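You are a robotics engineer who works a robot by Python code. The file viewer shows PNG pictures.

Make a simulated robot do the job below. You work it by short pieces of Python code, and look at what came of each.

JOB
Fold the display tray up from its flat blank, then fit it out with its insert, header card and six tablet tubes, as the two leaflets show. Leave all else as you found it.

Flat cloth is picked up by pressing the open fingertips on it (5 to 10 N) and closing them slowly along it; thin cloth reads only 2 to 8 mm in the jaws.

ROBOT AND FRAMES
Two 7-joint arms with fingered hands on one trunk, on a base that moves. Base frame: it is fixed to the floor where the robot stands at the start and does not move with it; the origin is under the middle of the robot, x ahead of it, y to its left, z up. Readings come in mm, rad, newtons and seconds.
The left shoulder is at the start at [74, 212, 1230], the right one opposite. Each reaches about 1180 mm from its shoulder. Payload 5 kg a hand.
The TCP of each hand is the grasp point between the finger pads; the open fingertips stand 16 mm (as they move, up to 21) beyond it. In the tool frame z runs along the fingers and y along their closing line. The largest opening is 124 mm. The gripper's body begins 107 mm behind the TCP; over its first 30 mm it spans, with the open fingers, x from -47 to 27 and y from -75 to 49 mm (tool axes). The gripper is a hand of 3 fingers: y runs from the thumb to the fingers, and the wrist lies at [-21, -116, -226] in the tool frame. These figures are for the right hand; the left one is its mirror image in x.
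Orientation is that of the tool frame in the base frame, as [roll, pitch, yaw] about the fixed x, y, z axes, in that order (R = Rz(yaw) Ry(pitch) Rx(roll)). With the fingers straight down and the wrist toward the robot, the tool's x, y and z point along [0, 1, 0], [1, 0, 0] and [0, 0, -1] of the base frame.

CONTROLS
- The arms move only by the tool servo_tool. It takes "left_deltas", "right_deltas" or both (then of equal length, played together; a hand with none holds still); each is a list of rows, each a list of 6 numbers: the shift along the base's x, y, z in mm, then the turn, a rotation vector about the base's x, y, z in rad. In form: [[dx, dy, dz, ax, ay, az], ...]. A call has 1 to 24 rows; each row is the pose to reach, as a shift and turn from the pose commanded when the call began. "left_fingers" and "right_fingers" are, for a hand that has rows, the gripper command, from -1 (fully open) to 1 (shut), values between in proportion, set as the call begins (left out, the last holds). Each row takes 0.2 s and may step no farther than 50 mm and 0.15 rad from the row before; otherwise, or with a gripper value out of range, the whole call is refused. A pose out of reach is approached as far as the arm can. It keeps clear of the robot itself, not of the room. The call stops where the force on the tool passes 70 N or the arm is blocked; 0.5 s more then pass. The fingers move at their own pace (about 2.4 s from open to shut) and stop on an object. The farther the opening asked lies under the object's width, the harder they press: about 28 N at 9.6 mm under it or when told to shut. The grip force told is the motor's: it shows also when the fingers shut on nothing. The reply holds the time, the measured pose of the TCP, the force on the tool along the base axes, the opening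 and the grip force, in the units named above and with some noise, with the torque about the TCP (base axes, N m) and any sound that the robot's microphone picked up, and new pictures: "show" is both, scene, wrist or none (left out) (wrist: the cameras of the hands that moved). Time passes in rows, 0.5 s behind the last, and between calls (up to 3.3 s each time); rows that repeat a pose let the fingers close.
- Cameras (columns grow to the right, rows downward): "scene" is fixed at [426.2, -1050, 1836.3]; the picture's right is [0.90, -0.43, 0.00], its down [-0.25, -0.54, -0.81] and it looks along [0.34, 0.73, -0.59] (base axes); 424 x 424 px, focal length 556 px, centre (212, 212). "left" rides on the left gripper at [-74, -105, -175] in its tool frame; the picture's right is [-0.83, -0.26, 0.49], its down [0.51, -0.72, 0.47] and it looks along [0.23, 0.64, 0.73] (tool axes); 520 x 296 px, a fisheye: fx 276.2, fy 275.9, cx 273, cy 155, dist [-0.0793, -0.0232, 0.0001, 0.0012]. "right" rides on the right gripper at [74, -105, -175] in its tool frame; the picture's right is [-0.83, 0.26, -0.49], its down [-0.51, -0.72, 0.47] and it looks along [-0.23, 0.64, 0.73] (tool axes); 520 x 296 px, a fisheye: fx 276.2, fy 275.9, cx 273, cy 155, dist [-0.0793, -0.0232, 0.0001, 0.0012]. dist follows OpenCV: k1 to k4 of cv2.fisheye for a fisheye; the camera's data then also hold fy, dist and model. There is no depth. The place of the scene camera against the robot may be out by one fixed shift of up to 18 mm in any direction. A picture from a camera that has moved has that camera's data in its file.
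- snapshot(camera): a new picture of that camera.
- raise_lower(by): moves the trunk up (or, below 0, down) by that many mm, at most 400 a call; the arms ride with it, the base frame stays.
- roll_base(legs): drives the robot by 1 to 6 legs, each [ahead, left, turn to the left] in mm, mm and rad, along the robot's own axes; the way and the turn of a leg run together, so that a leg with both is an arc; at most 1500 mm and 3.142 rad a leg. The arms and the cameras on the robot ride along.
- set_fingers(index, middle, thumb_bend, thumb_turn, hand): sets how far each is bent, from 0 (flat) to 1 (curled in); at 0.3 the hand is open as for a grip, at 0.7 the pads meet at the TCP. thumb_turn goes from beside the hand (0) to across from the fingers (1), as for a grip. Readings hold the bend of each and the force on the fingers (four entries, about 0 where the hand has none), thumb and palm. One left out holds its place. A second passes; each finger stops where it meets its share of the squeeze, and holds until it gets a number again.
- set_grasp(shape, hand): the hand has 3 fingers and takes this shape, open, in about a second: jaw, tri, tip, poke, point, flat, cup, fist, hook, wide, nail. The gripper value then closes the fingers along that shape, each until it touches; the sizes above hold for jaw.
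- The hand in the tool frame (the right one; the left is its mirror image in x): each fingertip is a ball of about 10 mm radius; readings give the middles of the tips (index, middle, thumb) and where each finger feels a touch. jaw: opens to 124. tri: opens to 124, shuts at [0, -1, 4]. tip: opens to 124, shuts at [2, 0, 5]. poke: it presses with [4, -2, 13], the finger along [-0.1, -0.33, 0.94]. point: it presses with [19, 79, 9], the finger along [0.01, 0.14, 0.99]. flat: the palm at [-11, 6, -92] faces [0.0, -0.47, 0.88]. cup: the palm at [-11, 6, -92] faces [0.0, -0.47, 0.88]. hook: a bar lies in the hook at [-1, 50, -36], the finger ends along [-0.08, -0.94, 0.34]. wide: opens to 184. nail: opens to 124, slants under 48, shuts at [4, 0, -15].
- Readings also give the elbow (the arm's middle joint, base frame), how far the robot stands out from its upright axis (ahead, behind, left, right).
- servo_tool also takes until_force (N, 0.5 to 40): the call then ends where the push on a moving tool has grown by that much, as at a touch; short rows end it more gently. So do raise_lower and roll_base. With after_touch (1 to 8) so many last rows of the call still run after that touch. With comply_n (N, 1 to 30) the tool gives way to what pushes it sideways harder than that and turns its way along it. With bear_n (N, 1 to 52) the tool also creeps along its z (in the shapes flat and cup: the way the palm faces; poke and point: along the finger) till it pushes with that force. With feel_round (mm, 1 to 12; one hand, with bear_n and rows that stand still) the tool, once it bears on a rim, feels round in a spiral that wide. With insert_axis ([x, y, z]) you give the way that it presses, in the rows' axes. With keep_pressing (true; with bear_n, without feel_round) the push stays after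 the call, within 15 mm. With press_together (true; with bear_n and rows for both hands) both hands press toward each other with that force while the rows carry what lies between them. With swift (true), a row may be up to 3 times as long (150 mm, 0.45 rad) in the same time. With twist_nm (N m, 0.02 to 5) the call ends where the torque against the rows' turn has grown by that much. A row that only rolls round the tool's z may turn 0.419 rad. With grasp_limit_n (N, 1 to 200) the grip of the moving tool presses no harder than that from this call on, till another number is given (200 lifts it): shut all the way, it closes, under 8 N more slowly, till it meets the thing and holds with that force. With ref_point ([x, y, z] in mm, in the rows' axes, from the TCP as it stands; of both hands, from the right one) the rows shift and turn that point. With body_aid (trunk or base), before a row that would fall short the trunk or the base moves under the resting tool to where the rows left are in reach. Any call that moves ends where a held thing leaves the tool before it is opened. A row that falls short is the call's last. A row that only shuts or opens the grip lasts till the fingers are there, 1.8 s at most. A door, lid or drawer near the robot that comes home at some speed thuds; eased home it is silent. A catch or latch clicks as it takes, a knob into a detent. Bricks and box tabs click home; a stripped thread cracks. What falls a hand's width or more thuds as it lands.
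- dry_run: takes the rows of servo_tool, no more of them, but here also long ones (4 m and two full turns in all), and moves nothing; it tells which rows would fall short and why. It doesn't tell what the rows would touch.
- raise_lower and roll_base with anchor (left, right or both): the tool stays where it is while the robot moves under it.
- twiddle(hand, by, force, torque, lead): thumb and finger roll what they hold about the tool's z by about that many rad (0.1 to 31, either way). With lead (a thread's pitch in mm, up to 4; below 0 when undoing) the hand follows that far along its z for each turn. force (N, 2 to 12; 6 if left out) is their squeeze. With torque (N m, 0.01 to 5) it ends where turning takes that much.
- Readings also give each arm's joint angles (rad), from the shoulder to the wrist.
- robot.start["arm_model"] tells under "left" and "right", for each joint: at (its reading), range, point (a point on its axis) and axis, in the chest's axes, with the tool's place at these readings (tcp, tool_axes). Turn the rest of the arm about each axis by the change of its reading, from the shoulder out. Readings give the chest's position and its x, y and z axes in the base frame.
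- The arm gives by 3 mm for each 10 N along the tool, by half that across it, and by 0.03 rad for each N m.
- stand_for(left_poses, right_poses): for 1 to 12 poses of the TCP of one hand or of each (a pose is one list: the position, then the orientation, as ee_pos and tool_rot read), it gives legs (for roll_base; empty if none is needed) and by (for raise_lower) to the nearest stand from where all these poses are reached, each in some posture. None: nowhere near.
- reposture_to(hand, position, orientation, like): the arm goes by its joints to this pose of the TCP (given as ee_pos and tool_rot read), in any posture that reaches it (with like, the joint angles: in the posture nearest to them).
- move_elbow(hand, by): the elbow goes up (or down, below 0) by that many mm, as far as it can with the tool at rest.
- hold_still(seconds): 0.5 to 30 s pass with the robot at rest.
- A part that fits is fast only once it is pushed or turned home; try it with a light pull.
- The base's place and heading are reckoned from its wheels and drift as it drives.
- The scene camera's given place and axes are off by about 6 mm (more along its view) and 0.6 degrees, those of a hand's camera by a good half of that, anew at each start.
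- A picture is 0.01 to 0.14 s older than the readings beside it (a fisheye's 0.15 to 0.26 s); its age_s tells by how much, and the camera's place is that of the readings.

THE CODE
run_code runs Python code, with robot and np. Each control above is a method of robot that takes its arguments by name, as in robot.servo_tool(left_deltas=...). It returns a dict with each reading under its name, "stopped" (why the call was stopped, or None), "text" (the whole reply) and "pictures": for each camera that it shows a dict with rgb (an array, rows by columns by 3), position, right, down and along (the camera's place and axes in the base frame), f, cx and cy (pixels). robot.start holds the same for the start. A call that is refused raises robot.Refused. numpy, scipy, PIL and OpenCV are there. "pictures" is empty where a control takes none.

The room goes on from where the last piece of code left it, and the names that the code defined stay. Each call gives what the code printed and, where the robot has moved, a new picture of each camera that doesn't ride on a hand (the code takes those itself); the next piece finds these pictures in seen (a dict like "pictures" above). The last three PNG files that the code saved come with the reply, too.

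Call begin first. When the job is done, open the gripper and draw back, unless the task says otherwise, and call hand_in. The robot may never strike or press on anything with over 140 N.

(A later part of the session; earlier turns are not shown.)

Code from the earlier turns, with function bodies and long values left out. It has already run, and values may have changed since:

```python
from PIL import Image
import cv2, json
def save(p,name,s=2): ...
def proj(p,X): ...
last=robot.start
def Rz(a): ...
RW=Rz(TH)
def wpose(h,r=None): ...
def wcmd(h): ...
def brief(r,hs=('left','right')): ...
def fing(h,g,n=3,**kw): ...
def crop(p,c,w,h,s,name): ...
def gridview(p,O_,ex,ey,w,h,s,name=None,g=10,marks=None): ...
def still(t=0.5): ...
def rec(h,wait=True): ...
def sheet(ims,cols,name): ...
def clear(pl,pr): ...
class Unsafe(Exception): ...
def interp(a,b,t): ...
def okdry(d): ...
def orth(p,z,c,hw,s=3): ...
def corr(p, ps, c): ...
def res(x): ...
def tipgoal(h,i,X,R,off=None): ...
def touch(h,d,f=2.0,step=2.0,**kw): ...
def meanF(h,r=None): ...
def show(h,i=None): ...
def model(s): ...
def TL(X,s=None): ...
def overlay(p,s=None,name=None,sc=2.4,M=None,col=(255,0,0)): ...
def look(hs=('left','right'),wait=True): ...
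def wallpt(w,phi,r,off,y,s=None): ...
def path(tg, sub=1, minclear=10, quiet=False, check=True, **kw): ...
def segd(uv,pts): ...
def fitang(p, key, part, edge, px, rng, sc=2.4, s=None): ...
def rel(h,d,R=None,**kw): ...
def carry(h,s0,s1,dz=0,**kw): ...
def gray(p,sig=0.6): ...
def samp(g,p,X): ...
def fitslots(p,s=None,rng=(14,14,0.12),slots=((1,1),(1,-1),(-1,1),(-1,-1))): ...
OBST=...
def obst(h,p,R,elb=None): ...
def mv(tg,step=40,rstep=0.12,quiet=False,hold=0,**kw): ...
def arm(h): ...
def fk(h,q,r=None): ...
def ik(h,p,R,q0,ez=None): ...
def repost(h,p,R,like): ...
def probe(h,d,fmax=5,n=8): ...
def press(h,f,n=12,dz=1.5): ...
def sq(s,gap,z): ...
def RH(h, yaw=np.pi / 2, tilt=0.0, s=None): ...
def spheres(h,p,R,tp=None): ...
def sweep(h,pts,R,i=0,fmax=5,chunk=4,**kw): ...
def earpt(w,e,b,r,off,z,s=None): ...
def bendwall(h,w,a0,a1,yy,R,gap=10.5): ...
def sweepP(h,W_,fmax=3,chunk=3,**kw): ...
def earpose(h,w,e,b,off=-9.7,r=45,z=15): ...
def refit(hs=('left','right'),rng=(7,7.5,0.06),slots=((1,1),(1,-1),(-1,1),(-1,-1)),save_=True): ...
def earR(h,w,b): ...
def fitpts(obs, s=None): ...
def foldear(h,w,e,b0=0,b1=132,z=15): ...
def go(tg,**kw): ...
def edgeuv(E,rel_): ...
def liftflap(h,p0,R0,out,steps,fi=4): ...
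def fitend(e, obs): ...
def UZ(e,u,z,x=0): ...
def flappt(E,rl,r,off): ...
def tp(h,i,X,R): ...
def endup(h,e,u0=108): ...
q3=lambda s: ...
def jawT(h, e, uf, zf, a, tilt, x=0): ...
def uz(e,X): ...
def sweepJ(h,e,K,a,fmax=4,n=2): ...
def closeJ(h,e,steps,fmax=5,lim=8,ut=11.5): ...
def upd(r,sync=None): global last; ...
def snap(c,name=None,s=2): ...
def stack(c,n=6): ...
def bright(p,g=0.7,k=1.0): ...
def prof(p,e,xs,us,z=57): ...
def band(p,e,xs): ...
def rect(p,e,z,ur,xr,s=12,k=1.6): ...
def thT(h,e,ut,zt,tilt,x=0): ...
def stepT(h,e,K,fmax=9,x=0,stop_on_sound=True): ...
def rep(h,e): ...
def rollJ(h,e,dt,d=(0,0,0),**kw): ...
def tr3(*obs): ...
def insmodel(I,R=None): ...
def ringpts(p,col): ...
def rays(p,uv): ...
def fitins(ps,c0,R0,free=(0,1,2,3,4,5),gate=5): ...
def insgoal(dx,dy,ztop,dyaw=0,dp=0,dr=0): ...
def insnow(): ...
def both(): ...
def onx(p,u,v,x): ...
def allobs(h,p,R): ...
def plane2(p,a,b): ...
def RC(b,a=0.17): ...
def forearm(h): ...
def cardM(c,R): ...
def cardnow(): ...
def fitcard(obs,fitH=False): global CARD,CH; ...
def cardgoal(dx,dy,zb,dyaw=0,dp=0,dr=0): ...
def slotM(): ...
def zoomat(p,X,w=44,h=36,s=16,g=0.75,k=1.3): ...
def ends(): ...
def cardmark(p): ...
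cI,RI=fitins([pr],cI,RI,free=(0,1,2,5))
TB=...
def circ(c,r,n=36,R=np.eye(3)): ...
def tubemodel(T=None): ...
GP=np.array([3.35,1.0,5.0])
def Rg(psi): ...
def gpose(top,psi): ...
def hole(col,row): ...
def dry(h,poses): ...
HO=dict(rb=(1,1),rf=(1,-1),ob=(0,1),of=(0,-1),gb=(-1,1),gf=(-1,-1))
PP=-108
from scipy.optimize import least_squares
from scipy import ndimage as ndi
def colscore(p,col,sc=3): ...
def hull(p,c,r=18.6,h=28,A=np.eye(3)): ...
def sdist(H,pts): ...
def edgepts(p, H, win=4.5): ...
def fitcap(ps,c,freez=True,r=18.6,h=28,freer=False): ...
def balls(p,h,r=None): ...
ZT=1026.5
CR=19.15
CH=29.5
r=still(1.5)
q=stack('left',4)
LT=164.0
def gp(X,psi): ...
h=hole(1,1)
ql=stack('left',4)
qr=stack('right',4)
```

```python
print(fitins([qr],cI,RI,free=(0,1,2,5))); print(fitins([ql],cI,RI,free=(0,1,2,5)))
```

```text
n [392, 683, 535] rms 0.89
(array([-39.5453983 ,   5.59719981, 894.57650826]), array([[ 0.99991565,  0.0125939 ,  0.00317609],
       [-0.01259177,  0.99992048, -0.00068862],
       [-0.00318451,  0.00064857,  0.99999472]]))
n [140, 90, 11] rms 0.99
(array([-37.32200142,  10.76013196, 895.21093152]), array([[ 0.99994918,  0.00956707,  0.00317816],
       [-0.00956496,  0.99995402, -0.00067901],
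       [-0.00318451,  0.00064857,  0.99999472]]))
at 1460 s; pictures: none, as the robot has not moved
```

```python
def cs(v,col):
    r,g,b=v[...,0],v[...,1],v[...,2]; s=r+g+b+20
    return {1:(r-g)/s,0:(r-b)/s,-1:(g-r)/s}[col]
def sample(p,uv): 
    im=p['rgb'].astype(float); return np.stack([ndi.map_coordinates(im[...,c],[uv[...,1],uv[...,0]],order=1,mode='nearest') for c in range(3)],-1)
def ringfit(p,c0,R0,holes=None,freez=False,occ=(),verbose=True):
    c=np.array(c0,float); R=R0.copy(); o=np.array(p['position'])
    holes=holes or [(a,b) for a in (1,0,-1) for b in (1,-1)]
    for win in (6,4.5,4):
        D=[]
        for col,row in holes:
            hc=np.array([22.55*row,59.8*col,0]); d=np.arange(-win,win+.01,.3)
            for a in np.linspace(0,2*np.pi,48,endpoint=False):
                u=np.array([np.cos(a),np.sin(a),0])
                if -row*u[0]>0.85: continue
                X=c+(hc+(20.2+d)[:,None]*u)@R.T; uv=proj(p,X)
                if uv.min()<1 or uv[:,0].max()>518 or uv[:,1].max()>294: continue
                if any(sdist(H,uv).min()<1.5 for H in occ): continue
                s=cs(sample(p,uv),col); j=s.argmax(); base=max(s[0],s[-1])
                if s[j]-base<0.04: continue
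                w=np.clip(s-(base+0.4*(s[j]-base)),0,None); k=(w*d).sum()/w.sum()
                x=c+R@(hc+(20.2+k)*u); D.append((np.r_[(x-o)/np.linalg.norm(x-o),hc[:2]]))
        D=np.array(D)
        def f(y):
            cc=c+[y[0],y[1],y[3] if freez else 0]; RR=Rz(y[2]/100)@R; ol=RR.T@(o-cc); dl=D[:,:3]@RR; X=ol+dl*(-ol[2]/dl[:,2])[:,None]
            return np.r_[np.hypot(X[:,0]-D[:,3],X[:,1]-D[:,4])-20.2,y[3]*0.02,y[2]*0.1]
        s=least_squares(f,np.zeros(4),loss='cauchy',f_scale=0.5); y=s.x
        c=c+[y[0],y[1],y[3] if freez else 0]; R=Rz(y[2]/100)@R
    if verbose: print('  rings n',len(D),'med',np.median(np.abs(s.fun)).round(2),c.round(2),'yaw',np.arctan2(R[1,0],R[0,0]).round(4))
    return c,R
def axes(t): 
    a=np.array([t[0],t[1],1.]); a/=np.linalg.norm(a); x=np.cross([0,1.,0],a); x/=np.linalg.norm(x); return np.c_[x,np.cross(a,x),a]
def bodyhull(p,b,t,r,ch=1.5,l=LT-CH):
    A=axes(t); X=np.r_[circ(b,r-ch,48,A),circ(b+A[:,2]*ch,r,48,A)]
    X=np.r_[X,circ(b+A[:,2]*l,r,48,A)]
    uv=proj(p,X); H=cv2.convexHull(uv.astype(np.float32),returnPoints=False)[:,0]; return uv[H]
def shiftcam(p,d): q=dict(p); q['position']=np.array(p['position'])+d; return q
p,R=wpose('left'); g=p+R@GP; b0=g-[0,0,LT-9.5]
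for v in (qr,ql):
    for fz in (False,True): ringfit(v,cI+([2,4,0] if v is ql else 0),RI,freez=fz,occ=[bodyhull(v,b0,(0,0),21)])
cl,Rl=ringfit(ql,cI+[2,4,0],RI,occ=[bodyhull(ql,b0,(0,0),21)]); cr,Rr=ringfit(qr,cI,RI,occ=[bodyhull(qr,b0,(0,0),21)])
def tm(b,t,r=17.5):
    A=axes(t); return {'b':circ(b,r,24,A),'l1':circ(b+A[:,2]*(LT-CH),CR,24,A),'t':circ(b+A[:,2]*LT,CR,24,A)}
def rings(c,R): return {'h%d%d'%(i,j):circ(c+R@[22.55*j,59.8*i,0],20.2,20,R) for i in (1,0,-1) for j in (1,-1)}
im=overlay(ql,M={**tm(b0,(0,0)),**rings(cl,Rl)},sc=6,col=(255,255,0)); Image.fromarray(im[800:1700,1400:2600]).save('a.png')
im=overlay(qr,M={**tm(b0,(0,0)),**rings(cr,Rr)},sc=6,col=(255,255,0)); Image.fromarray(im[0:1000,100:1100]).save('b.png')
print(b0)
```

```text
rings n 218 med 0.11 [-39.53   5.63 894.44] yaw -0.0116
  rings n 218 med 0.12 [-39.41   5.73 894.17] yaw -0.0116
  rings n 156 med 0.41 [-37.29  10.63 894.44] yaw -0.0101
  rings n 170 med 0.32 [-37.13   9.45 891.48] yaw -0.012
  rings n 156 med 0.41 [-37.29  10.63 894.44] yaw -0.0101
  rings n 218 med 0.11 [-39.53   5.63 894.44] yaw -0.0116
[-18.68263265  66.18840992 924.95652356]
at 1460 s; pictures: a.png, b.png
```

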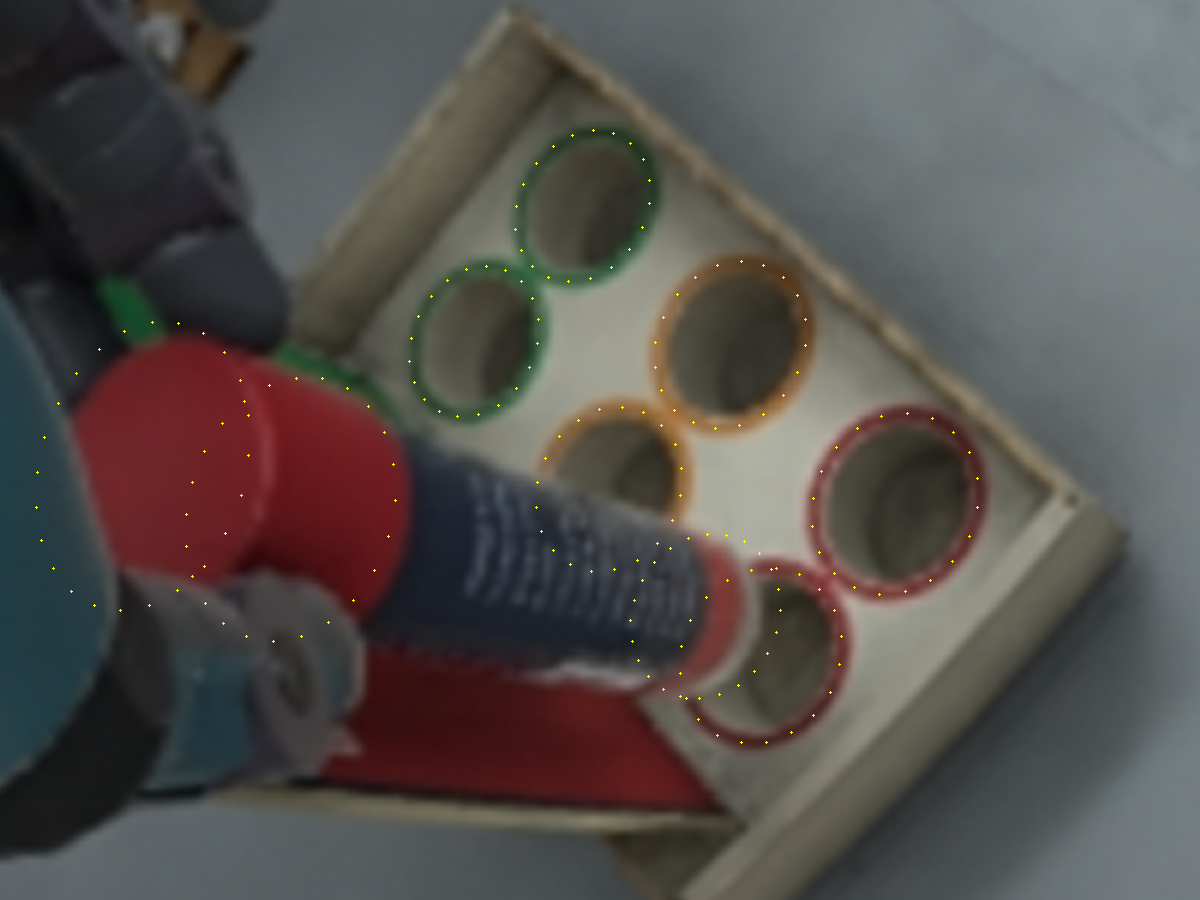

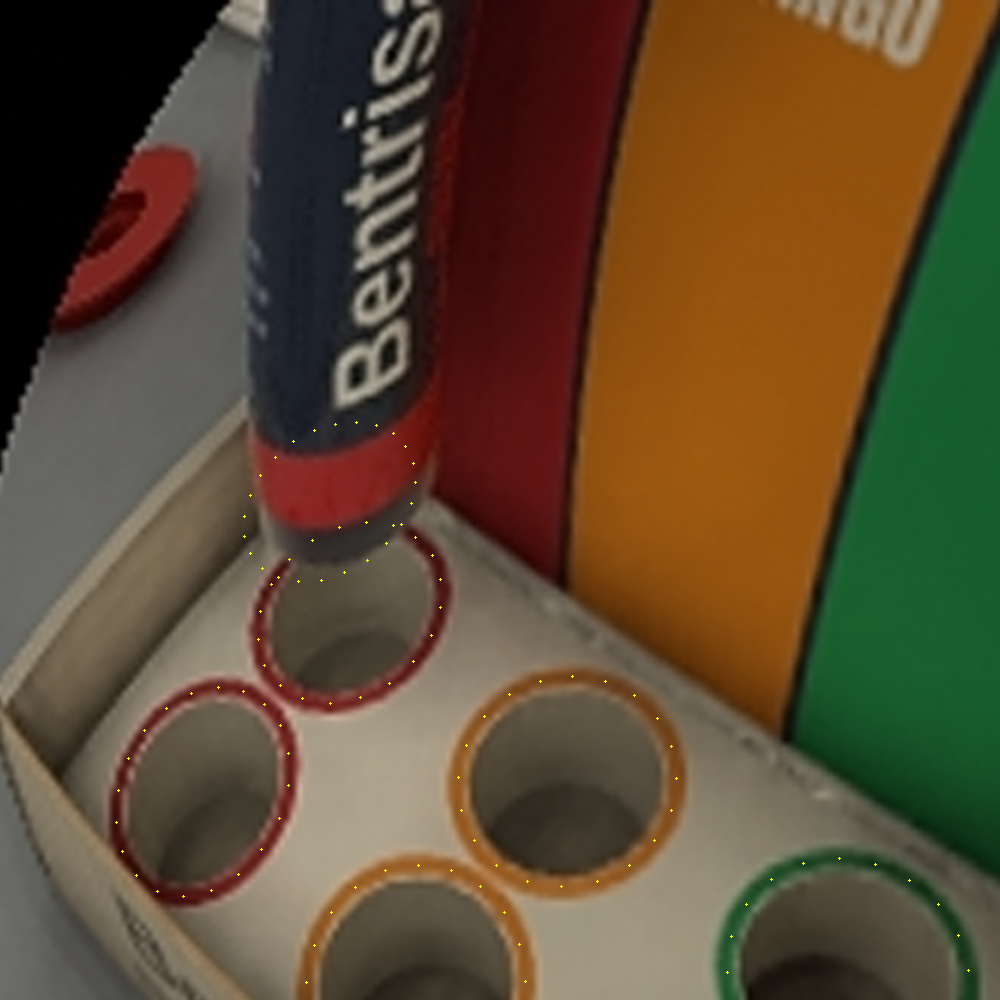

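```python
def cs(v,col):
    r,g,b=v[...,0],v[...,1],v[...,2]
    return {1:(r-g),0:(r-b),-1:(g-r)}[col]/300
TP=dict(r=17.4,h1=6.0,h2=18.0)
def tcurves(p,b,t,r,h1,h2,top=110):
    A=axes(t); o=A.T@(np.array(p['position'])-b); D=np.hypot(o[0],o[1]); a0=np.arctan2(o[1],o[0]); da=np.arccos(r/D); C=[]
    for sg in (1,-1):
        z=np.linspace(h1+2,top,40); a=a0+sg*da; C.append(np.c_[0*z+r*np.cos(a),0*z+r*np.sin(a),z])
    for hh in (h1,h2):
        a=a0+np.linspace(-da,da,30)*0.8; C.append(np.c_[r*np.cos(a),r*np.sin(a),0*a+hh])
    return [proj(p,b+c@A.T) for c in C]
def nrm(c): 
    e=np.gradient(c,axis=0); e/=np.linalg.norm(e,axis=1)[:,None]; return np.c_[e[:,1],-e[:,0]]
def findedges(p,C,win):
    out=[]
    for ci,c in enumerate(C):
        n=nrm(c); d=np.arange(-win,win+.01,.25); UV=c[:,None]+d[None,:,None]*n[:,None]
        v=sample(p,UV); g=np.linalg.norm(ndi.gaussian_filter1d(v,2,axis=1,order=1,mode='nearest'),axis=2); j=g.argmax(1); i=np.arange(len(c))
        ok=(j>0)&(j<len(d)-1)&(g[i,j]>1.2)&(UV.min((1,2))>1)&(UV[...,0].max(1)<518)&(UV[...,1].max(1)<294)
        out.append((UV[i,j],n,ok))
    return out
def tubefit(ps,b,t=(0,0),free=(0,1,2,3,4),wins=(4,3,2,2),tops=None,prior=None):
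    x=np.r_[b,np.array(t)*100,TP['r'],TP['h1'],TP['h2']]; free=list(free); x0=x.copy(); tops=tops or [110]*len(ps)
    cv=lambda p,z,tp: tcurves(p,z[:3],z[3:5]/100,*z[5:],top=tp)
    for win in wins:
        E=[findedges(p,cv(p,x,tp),win) for p,tp in zip(ps,tops)]
        def f(y):
            z=x.copy(); z[free]=y; res=[]
            for p,e,tp in zip(ps,E,tops):
                for c,(pt,n,ok) in zip(cv(p,z,tp),e): res.append((((c-pt)*n).sum(1))[ok])
            res.append((z-x0)[free]*0.05)
            return np.concatenate(res)
        s=least_squares(f,x[free],loss='cauchy',f_scale=0.4); x[free]=s.x
    print('  tube',x.round(2),'n',len(s.fun),'med',np.median(np.abs(s.fun)).round(2))
    return x
def showfit(ps,x,cR,name,sc=8,w=45):
    ims=[]
    for p in ps:
        u,v=proj(p,x[:3]+[0,0,10]); M=np.array([[sc,0,(w-u)*sc],[0,sc,(w-v)*sc]],float)
        im=np.ascontiguousarray(cv2.warpAffine(bright(p,0.8,1.2)['rgb'],M,(2*w*sc,2*w*sc),flags=cv2.INTER_CUBIC))
        pts=tcurves(p,x[:3],x[3:5]/100,*x[5:])+[proj(p,v_) for v_ in rings(*cR).values()]
        for c in pts:
            for k in c[::2]: cv2.circle(im,(int(round((k[0]+w-u)*sc)),int(round((k[1]+w-v)*sc))),1,(255,255,0),-1)
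        ims.append(im)
    Image.fromarray(np.hstack(ims)).save(name)
cl,Rl=ringfit(ql,cI+[2,4,0],RI,occ=[bodyhull(ql,b0,(0,0),21)],freez=True); cr,Rr=ringfit(qr,cI,RI,occ=[bodyhull(qr,b0,(0,0),21)])
QL=shiftcam(ql,cr-cl)
x=tubefit([QL,qr],b0+[-1,-4,1],free=range(8))
showfit([QL,qr],x,(cr,Rr),'a.png')
print('hole',cr+Rr@[22.55,59.8,0])
```

```text
rings n 145 med 0.11 [-37.31   9.82 892.01] yaw -0.0112
  rings n 218 med 0.12 [-39.59   5.58 894.44] yaw -0.0113
  tube [-18.98  60.87 924.27  -1.13   0.61  16.46   6.69  15.58] n 278 med 0.27
hole [-16.36856802  65.12424322 894.40937332]
at 1460 s; pictures: a.png
```

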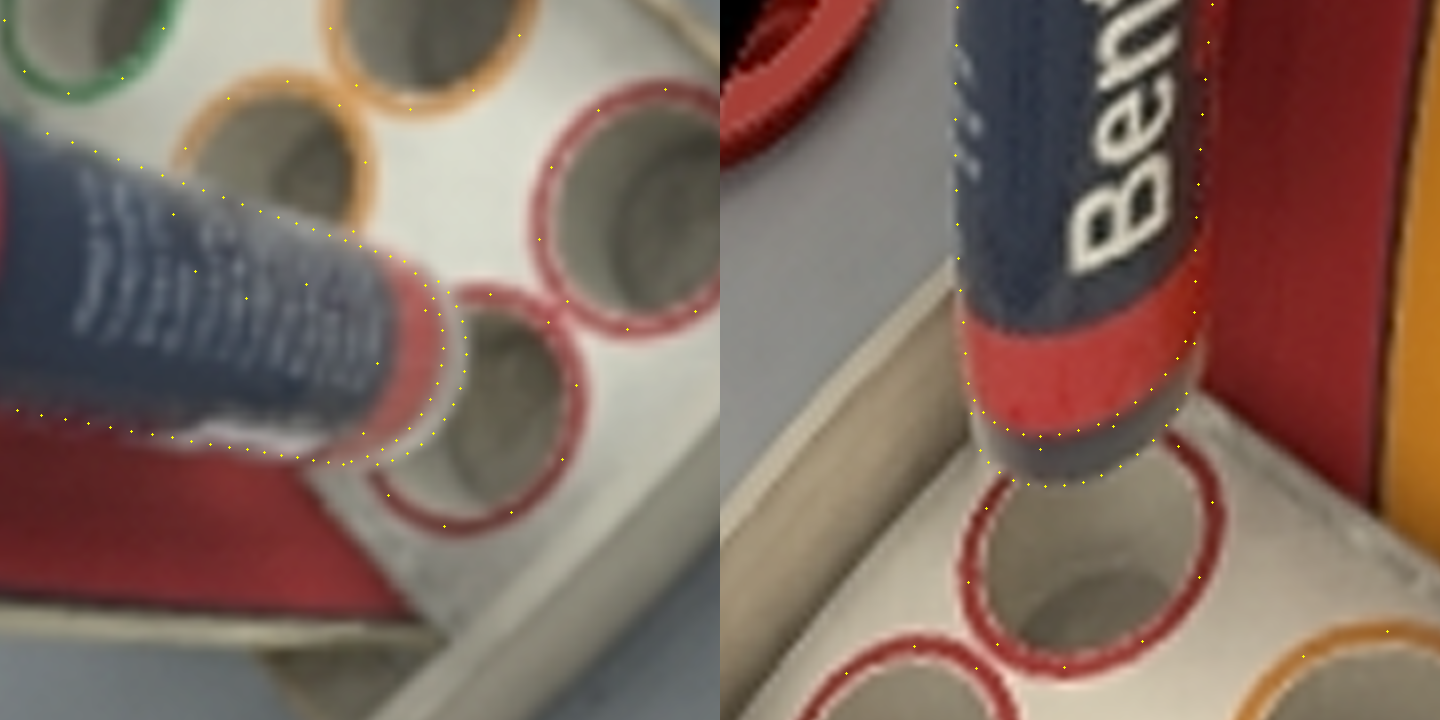

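```python
TP.update(r=16.6,h1=0.0,h2=8.9)
CL=cl.copy(); 
def meas(n,bguess,t=(0,0),name='a.png',holes=None,tops=None):
    global cI,RI,CL,ql,qr
    still(0.5); ql=stack('left',4); qr=stack('right',4)
    d=CL-cI
    cr,Rr=ringfit(qr,cI,RI,occ=[bodyhull(qr,bguess-[0,0,2],t,20)]+[bodyhull(qr,b,(0,0),20) for b in PLACED.values()],holes=holes)
    cl,Rl=ringfit(ql,CL,Rr,occ=[bodyhull(ql,bguess+d-[0,0,2],t,20)]+[bodyhull(ql,b+d,(0,0),21,l=LT) for b in PLACED.values()],freez=True,holes=holes)
    cI,RI,CL=cr,Rr,cl; QL=shiftcam(ql,cr-cl)
    x=tubefit([QL,qr],bguess,t,wins=(3.5,2.5,2,2),tops=tops); showfit([QL,qr],x,(cr,Rr),name)
    h=hole(*HO[n]); e=h-x[:3]; print('  hole',h.round(1),'need',e.round(1),'tilt',(x[3:5]/100).round(3))
    return x[:3],x[3:5]/100,e
PLACED={}
b=x[:3]+[0,0,6.7]; t=x[3:5]/100; p0=wpose('left')[0]
d=hole(1,1)+[0,0,10]-b; print(d)
rel('left',d,step=3,until_force=1.5)
b,t,e=meas('rb',b+wpose('left')[0]-p0,t)
```

```text
[  2.73716653   4.2086828  -26.56001982]
t=1462.9 stop=None
 l p=[-22.0, 71.7, 1055.5] F=[0.4, -0.6, -1.6] T=[-0.02, 0.02, 0.02] w=33.2 g=12.9 ff=[6.1, 4.5, 0.1, 0.0, 10.2, 0.1] tips=[[-37.4, 48.8, 1048.4], [-13.8, 42.3, 1054.9], [-13.7, 95.1, 1052.1]]
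  rings n 195 med 0.11 [-39.64   5.58 894.44] yaw -0.0111
  rings n 133 med 0.13 [-37.96   9.05 892.99] yaw -0.0117
  tube [-16.59  64.75 903.8   -0.91   0.82  16.6    0.     8.9 ] n 285 med 0.43
  hole [-16.4  65.1 894.4] need [ 0.2  0.4 -9.4] tilt [-0.009  0.008]
at 1463 s; pictures: scene, a.png
```

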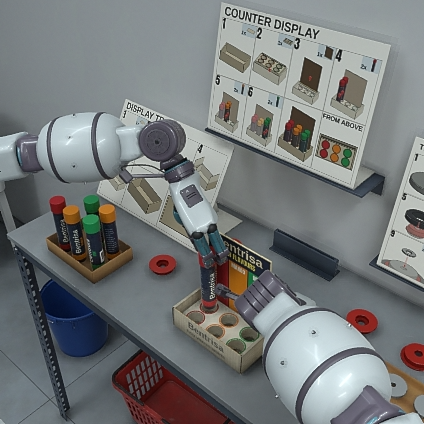

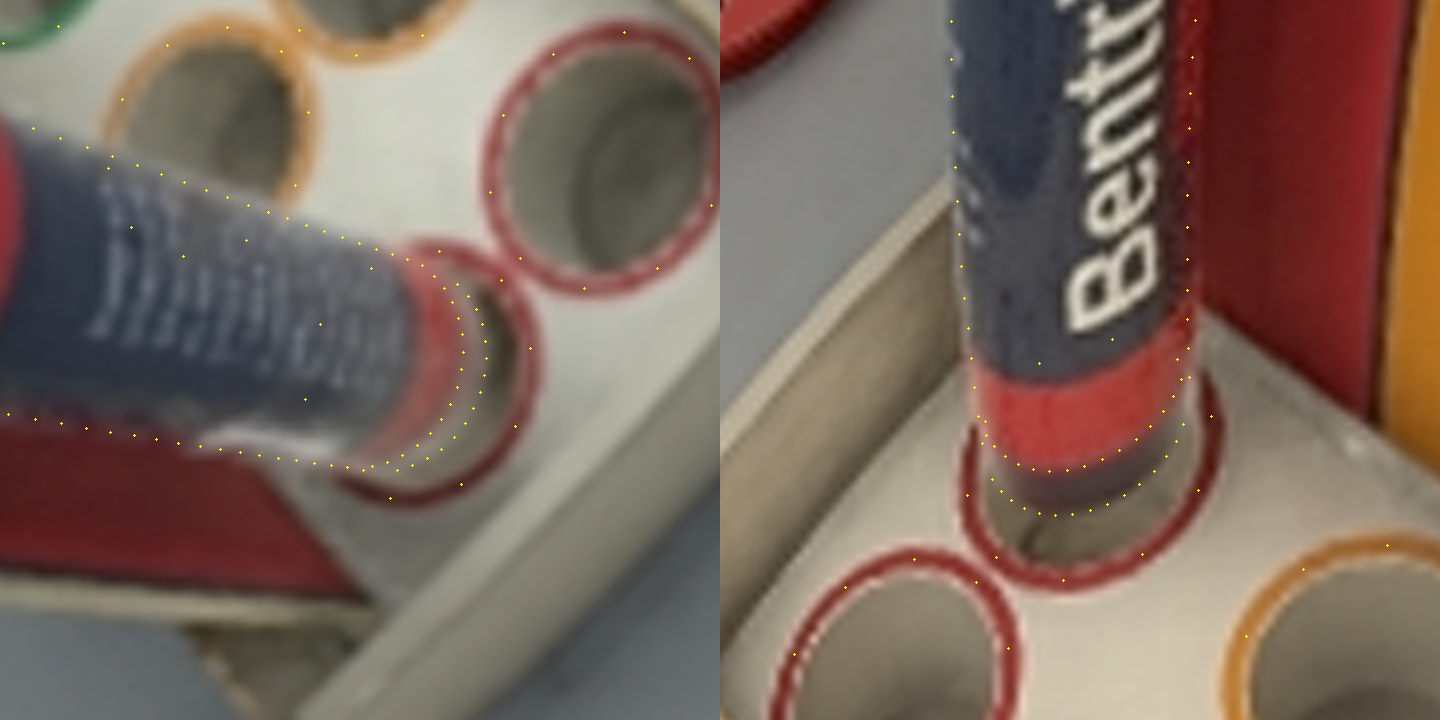

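```python
r=rel('left',[0,0,-16],step=1.5,until_force=2.0)
qr=stack('right',3); save(qr,'b.png',2)
if not r['stopped']:
    r=rel('left',[0,0,-24],step=1.5,until_force=2.2)
r=still(1.0); brief(r,['left'])
ql=stack('left',3); qr=stack('right',3); save(ql,'a.png',2); save(qr,'c.png',2)
ringfit(qr,cI,RI,holes=[(0,1),(0,-1),(-1,1),(-1,-1),(1,-1)])
```

```text
t=1466.0 stop=None
 l p=[-21.2, 72.3, 1039.6] F=[0.1, -0.1, -1.6] T=[0.01, 0.01, 0.0] w=33.1 g=13.0 ff=[6.4, 3.9, 0.0, 0.0, 9.9, 0.0] tips=[[-36.6, 49.5, 1032.5], [-13.8, 42.5, 1039.3], [-12.9, 96.8, 1036.4]]
  [msg] 1470.0 stopped in row 16 (left hand): the force on the tool changed by as much as was asked; the commanded pose now lies on the row's line, as far along as the tool got
t=1470.0 stop=stopped in row 16 (left hand): the force on the tool changed by as much as was asked; the commanded pose now lies on the row's line, as far along as the tool got
 l p=[-20.7, 70.3, 1018.7] F=[0.2, 0.2, 0.2] T=[0.0, -0.02, 0.02] w=33.1 g=12.8 ff=[6.3, 4.6, 0.2, 0.0, 10.4, 0.0] tips=[[-36.2, 47.4, 1011.6], [-12.6, 39.3, 1017.5], [-12.4, 94.8, 1015.5]]
  >> stopped in row 16 (left hand): the force on the tool changed by as much as was asked; the commanded pose now lies on the row's line, as far along as the tool got
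t=1471.0 stop=None
 l p=[-20.8, 70.4, 1018.7] F=[0.0, 0.1, 0.9] T=[-0.0, 0.02, 0.0] w=33.1 g=13.2 ff=[6.2, 4.6, 0.0, 0.0, 10.4, 0.1] tips=[[-36.3, 47.5, 1011.6], [-12.7, 39.3, 1017.5], [-12.5, 94.8, 1015.5]]
  rings n 195 med 0.11 [-39.78   5.33 894.44] yaw -0.0108
at 1471 s; pictures: scene, b.png, a.png, c.png
```

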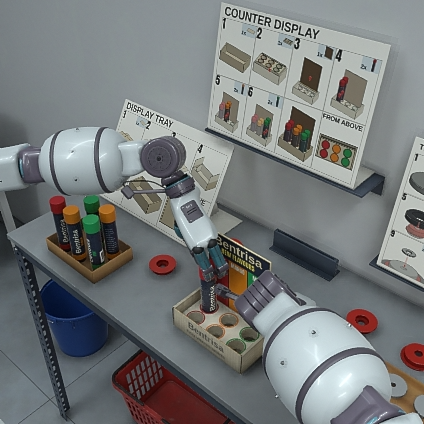

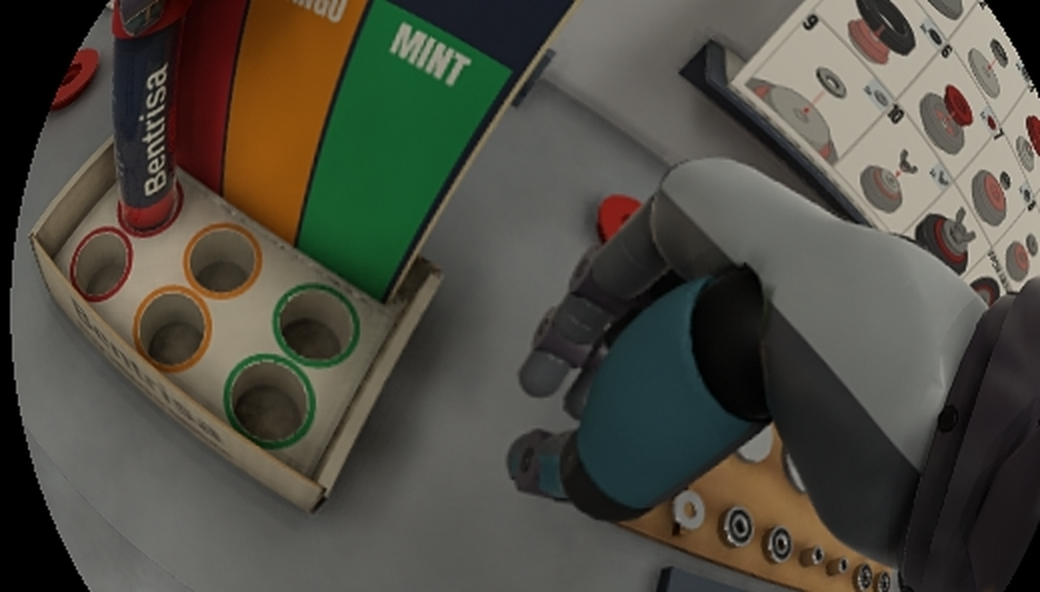

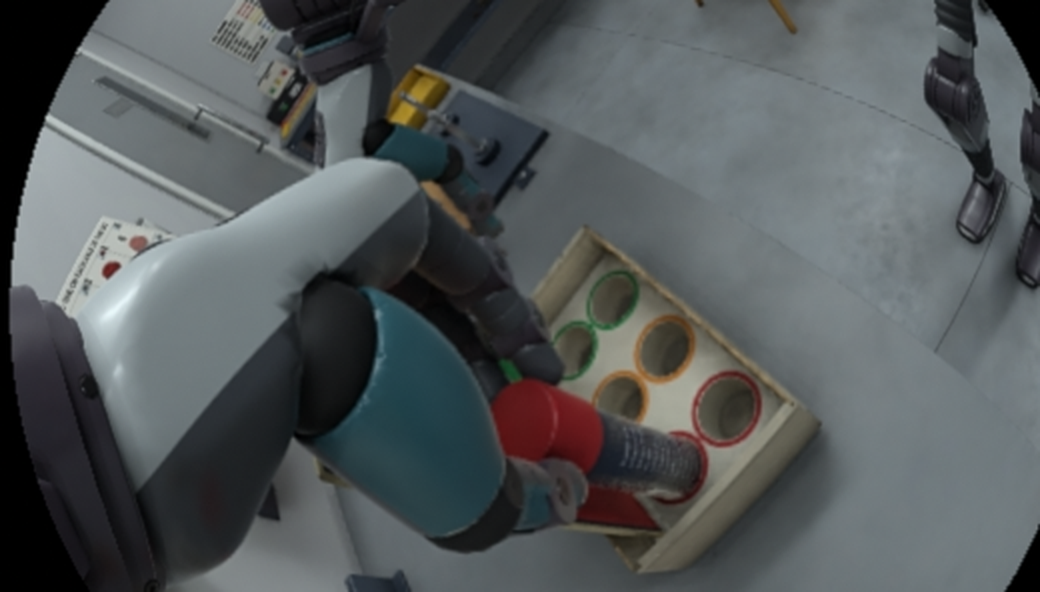

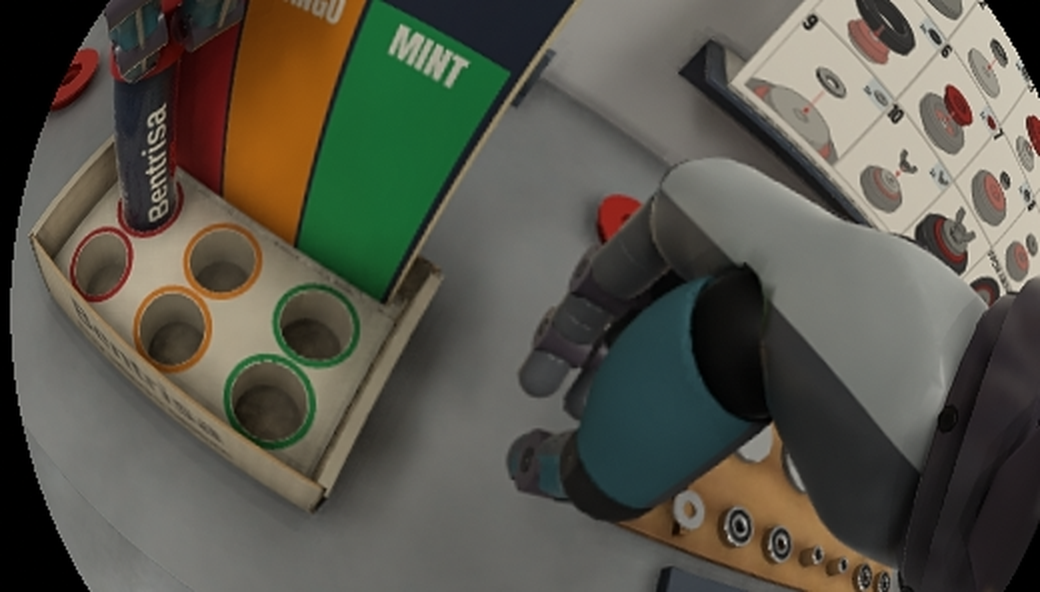

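```python
fing('left',0.29,5); still(0.5); brief(last,['left']); print(last['left_fingertips'])
r=rel('left',[0,0,30],step=3,until_force=2.5)
if not r['stopped']: rel('left',[-8,0,90],step=12)
PLACED['rb']=hole(1,1)
ql=stack('left',3); qr=stack('right',3); save(ql,'a.png',2); save(qr,'c.png',2)
```

```text
t=1473.4 stop=None
 l p=[-20.8, 70.5, 1018.6] F=[0.6, -0.7, 0.4] T=[0.0, 0.0, 0.01] w=44.0 g=0.0 ff=[0.1, 0.1, 0.1, 0.0, 0.1, 0.1] tips=[[-37.5, 43.1, 1011.8], [-14.3, 35.4, 1018.2], [-10.2, 101.6, 1015.9]]
[[-8.9, 31.1, 5.0], [16.3, 31.4, 4.1], [-0.1, -32.9, 2.7]]
t=1475.8 stop=None
 l p=[-21.8, 72.8, 1047.8] F=[0.2, -0.3, -0.6] T=[-0.01, 0.04, -0.02] w=44.4 g=0.1 ff=[0.1, 0.0, 0.0, 0.0, 0.1, 0.0] tips=[[-39.0, 45.4, 1041.5], [-15.5, 37.8, 1047.3], [-11.3, 104.0, 1045.2]]
t=1477.8 stop=None
 l p=[-28.3, 73.6, 1138.0] F=[-0.2, -0.4, 0.8] T=[0.0, -0.02, 0.01] w=44.4 g=0.1 ff=[0.0, 0.1, 0.1, 0.1, 0.0, 0.0] tips=[[-45.5, 46.2, 1131.7], [-21.9, 38.6, 1137.5], [-17.8, 104.8, 1135.4]]
at 1478 s; pictures: scene, a.png, c.png
```

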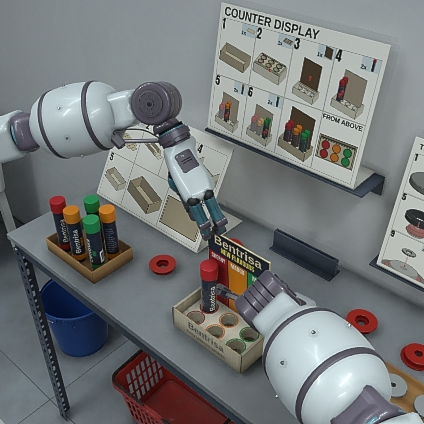

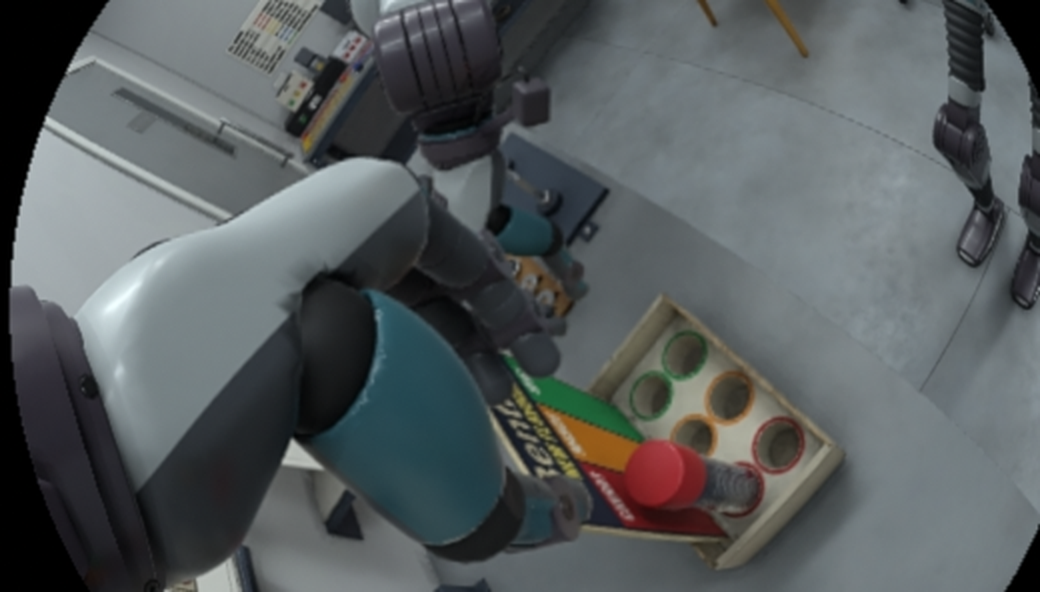

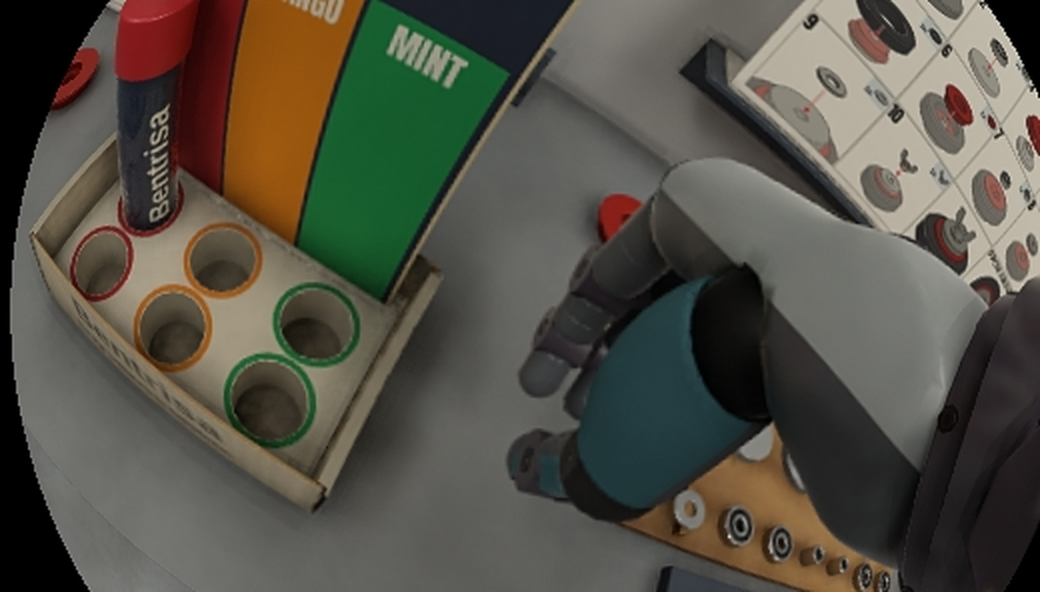

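```python
def approach(n,psi):
    ob=OBST.pop('tubes',None)
    try:
        p,R=wcmd('left')
        go({'left':gp([-60,250,1150],PP)},step=22,quiet=True)
        go({'left':gp([TB[n][0],TB[n][1],1110],psi)},step=20,rstep=0.09,quiet=True)
        fing('left',0.2,3,grasp_limit_n=10)
        go({'left':gpose(TB[n]+[0,0,30],psi)},step=10,quiet=True); still(0.5)
        for k in range(3):
            q=stack('left',4); c,m=fitcap([q],TB[n],freez=False,r=CR,h=CH); p,R=wpose('left'); g=p+R@GP; e=c[:2]-g[:2]
            print('cap',c[:3],m,'grip',g.round(1),'err',e.round(1))
            if np.linalg.norm(e)<1.3 or np.linalg.norm(e)>7 or k==2: break
            rel('left',[e[0],e[1],0],step=2,quiet=True); still(0.5)
        TB[n]=c[:3]
        overlay(q,name='a.png',M={n:circ(c[:3],CR),**balls(q,'left')},sc=2.4,col=(255,255,255))
        brief(last,['left']); arm('left')
    finally:
        if ob: OBST['tubes']=ob
def grab(n):
    ob=OBST.pop('tubes',None)
    try:
        p,R=wpose('left'); g=p+R@GP
        r=rel('left',[0,0,(ZT-12)-g[2]],step=3,until_force=2.0)
        if r['stopped']: return False
        fing('left',1.0,8,grasp_limit_n=7); fing('left',1.0,4,grasp_limit_n=13); r=still(1.0); brief(r,['left'])
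        global ZPICK; ZPICK=wpose('left')[0][2]
        ff=r['left_finger forces']
        if not(30<r['left_gripper_width']<37 and ff[0]>1 and ff[1]>1): save(snap('left'),'a.png',2); return False
        rel('left',[0,0,15],step=3,quiet=True); r=still(1.0); brief(r,['left']); save(stack('left',2),'a.png',2)
        if r['left_ft_force'][2]>-0.7: return False
        rel('left',[0,0,50],step=8,quiet=True); rel('left',[0,0,120],step=12); still(0.5); save(stack('left',2),'b.png',2)
        return True
    finally:
        if ob: OBST['tubes']=ob
approach('rf',-35)
```

```text
cap [ -95.36  513.62 1026.5 ] 0.25 grip [ -98.5  513.9 1043.1] err [ 3.1 -0.3]
cap [ -97.11  512.99 1026.5 ] 0.33 grip [ -93.8  514.2 1042.6] err [-3.3 -1.2]
cap [ -97.89  512.48 1026.5 ] 0.26 grip [ -95.   513.6 1042.9] err [-2.8 -1.1]
t=1489.2 stop=None
 l p=[-98.3, 510.6, 1047.1] F=[-0.4, -0.3, 0.2] T=[0.01, 0.01, -0.02] w=49.9 g=0.0 ff=[0.0, 0.0, 0.0, 0.0, 0.0, 0.0] tips=[[-75.1, 484.9, 1040.1], [-61.6, 504.1, 1046.0], [-127.0, 532.1, 1044.0]]
left [1.726, 1.553, -1.236, 1.974, 1.51, -0.939, -0.239] [-628.  703. 1256.] (227.2334182826224, 'tip1', 'tent1')
at 1489 s; pictures: scene, a.png
```

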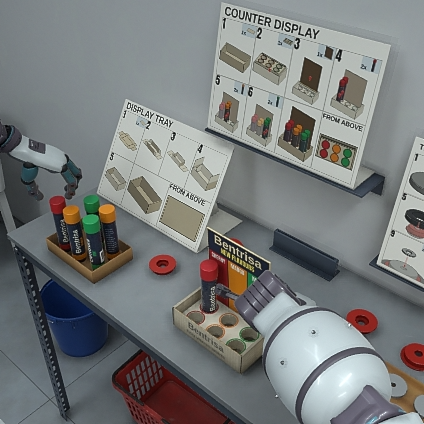

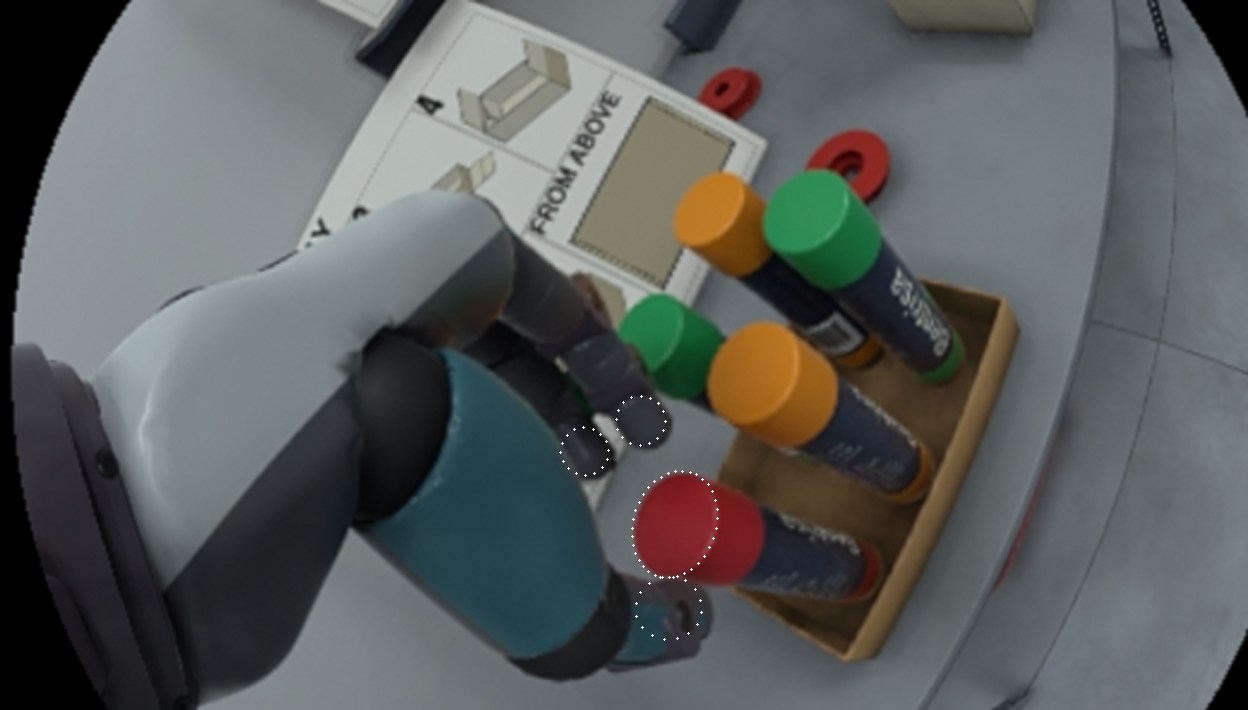

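```python
OBST.pop('tubes'); rel('left',[-1.5,0,-4],step=2,quiet=True); OBST['tubes']=([-120,365,860],[-15,536,1028])
ok=grab('rf'); print(ok)
q=stack('left',4); p,R=wpose('left'); g=p+R@GP
c,m=fitcap([q],g+[-1,-1,9],freez=False,r=CR,h=CH); print('held cap - grip',(c[:3]-g).round(1),m)
```

```text
t=1492.2 stop=None
 l p=[-100.3, 509.2, 1019.2] F=[-0.3, 0.8, -0.3] T=[0.03, -0.03, 0.01] w=49.9 g=0.0 ff=[0.0, 0.0, 0.1, 0.1, 0.0, 0.1] tips=[[-77.1, 483.5, 1012.2], [-63.5, 502.7, 1018.1], [-128.9, 530.8, 1016.1]]
t=1496.9 stop=None
 l p=[-100.3, 508.9, 1019.3] F=[0.9, -0.2, 1.0] T=[-0.0, -0.06, 0.04] w=30.4 g=12.1 ff=[5.0, 4.9, 0.0, 0.0, 10.1, 0.1] tips=[[-87.0, 490.2, 1012.9], [-68.8, 506.8, 1017.3], [-122.1, 524.2, 1015.9]]
t=1499.3 stop=None
 l p=[-100.0, 509.8, 1033.5] F=[0.3, -0.3, -1.5] T=[0.0, 0.03, 0.03] w=28.8 g=13.0 ff=[6.2, 5.3, 0.0, 0.1, 11.5, 0.1] tips=[[-85.5, 491.6, 1026.4], [-68.5, 507.7, 1031.4], [-120.7, 525.6, 1030.0]]
t=1503.5 stop=None
 l p=[-100.5, 510.6, 1203.7] F=[0.4, -1.1, -1.0] T=[-0.02, 0.02, 0.0] w=29.2 g=12.8 ff=[6.2, 5.5, 0.1, 0.1, 11.6, 0.0] tips=[[-86.0, 492.5, 1196.7], [-69.0, 508.5, 1201.7], [-121.0, 526.7, 1201.2]]
True
held cap - grip [-1.3  2.8  9. ] 0.27
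at 1504 s; pictures: scene, a.png, b.png
```

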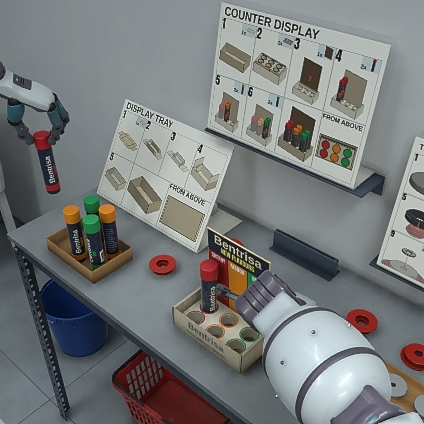

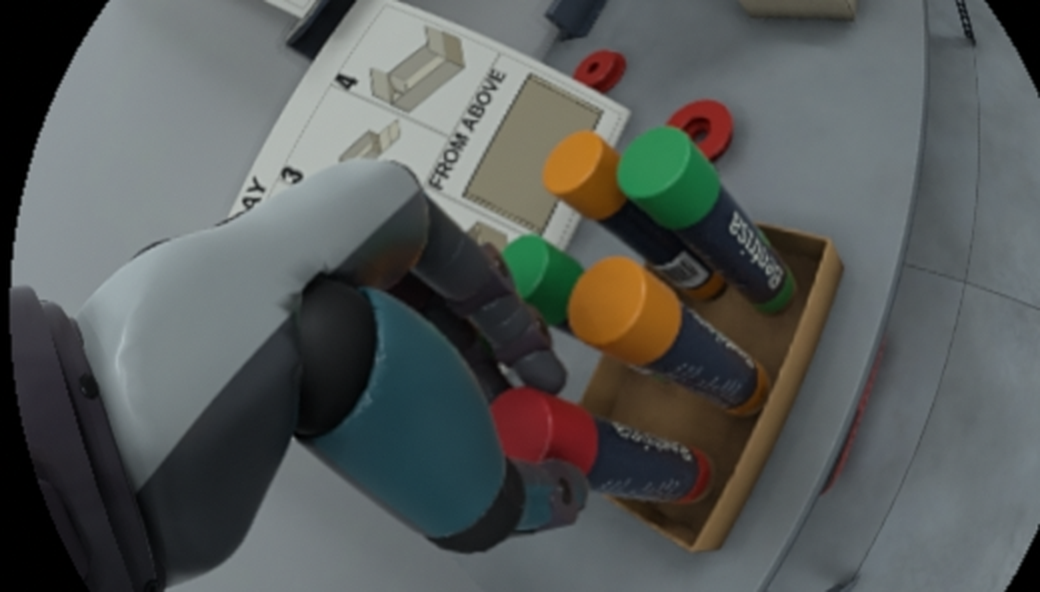

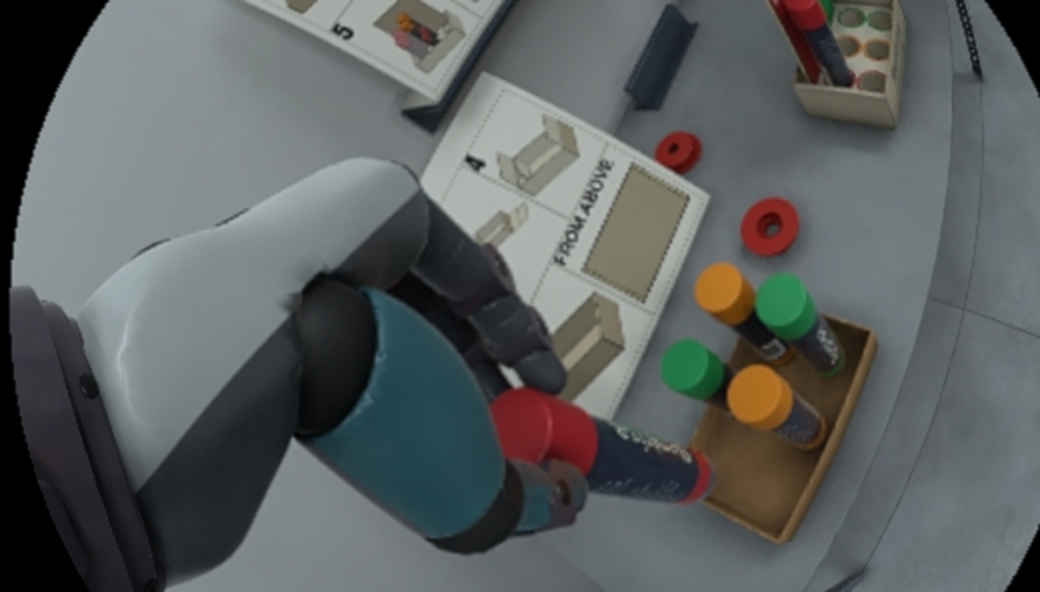

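```python
def carry(n,off=(0,0),hgt=36):
    h=hole(*HO[n]); X=h[:2]+np.array(off)
    go({'left':gp([-60,250,1203],PP)},step=16,rstep=0.07,quiet=True)
    go({'left':gp([X[0],X[1],1198],PP)},step=16,quiet=True)
    still(0.5); save(stack('left',2),'b.png',2)
    r=go({'left':gp([X[0],X[1],h[2]+hgt+LT-9.5-6],PP)},step=5,until_force=1.5)
    p,R=wpose('left'); g=p+R@GP
    return g-[0,0,LT-9.5-6]
b=carry('rf',(-9,2))
b,t,e=meas('rf',b+[0,-5,0])
```

```text
t=1516.8 stop=None
 l p=[-74.8, 68.8, 1083.2] F=[-0.2, 0.4, -1.4] T=[-0.02, -0.02, 0.02] w=28.6 g=13.1 ff=[6.9, 6.3, 0.0, 0.0, 11.4, 0.1] tips=[[-87.3, 50.8, 1075.9], [-68.7, 39.6, 1081.6], [-65.6, 95.0, 1078.9]]
  rings n 176 med 0.1 [-39.84   5.43 894.44] yaw -0.01
  rings n 38 med 0.12 [-38.05   9.42 893.49] yaw -0.0081
  tube [-64.5   64.03 931.06  -5.34  -6.65  16.6    0.     8.9 ] n 264 med 0.51
  hole [-61.8  65.4 894.6] need [  2.7   1.4 -36.5] tilt [-0.053 -0.067]
at 1517 s; pictures: scene, b.png, a.png
```

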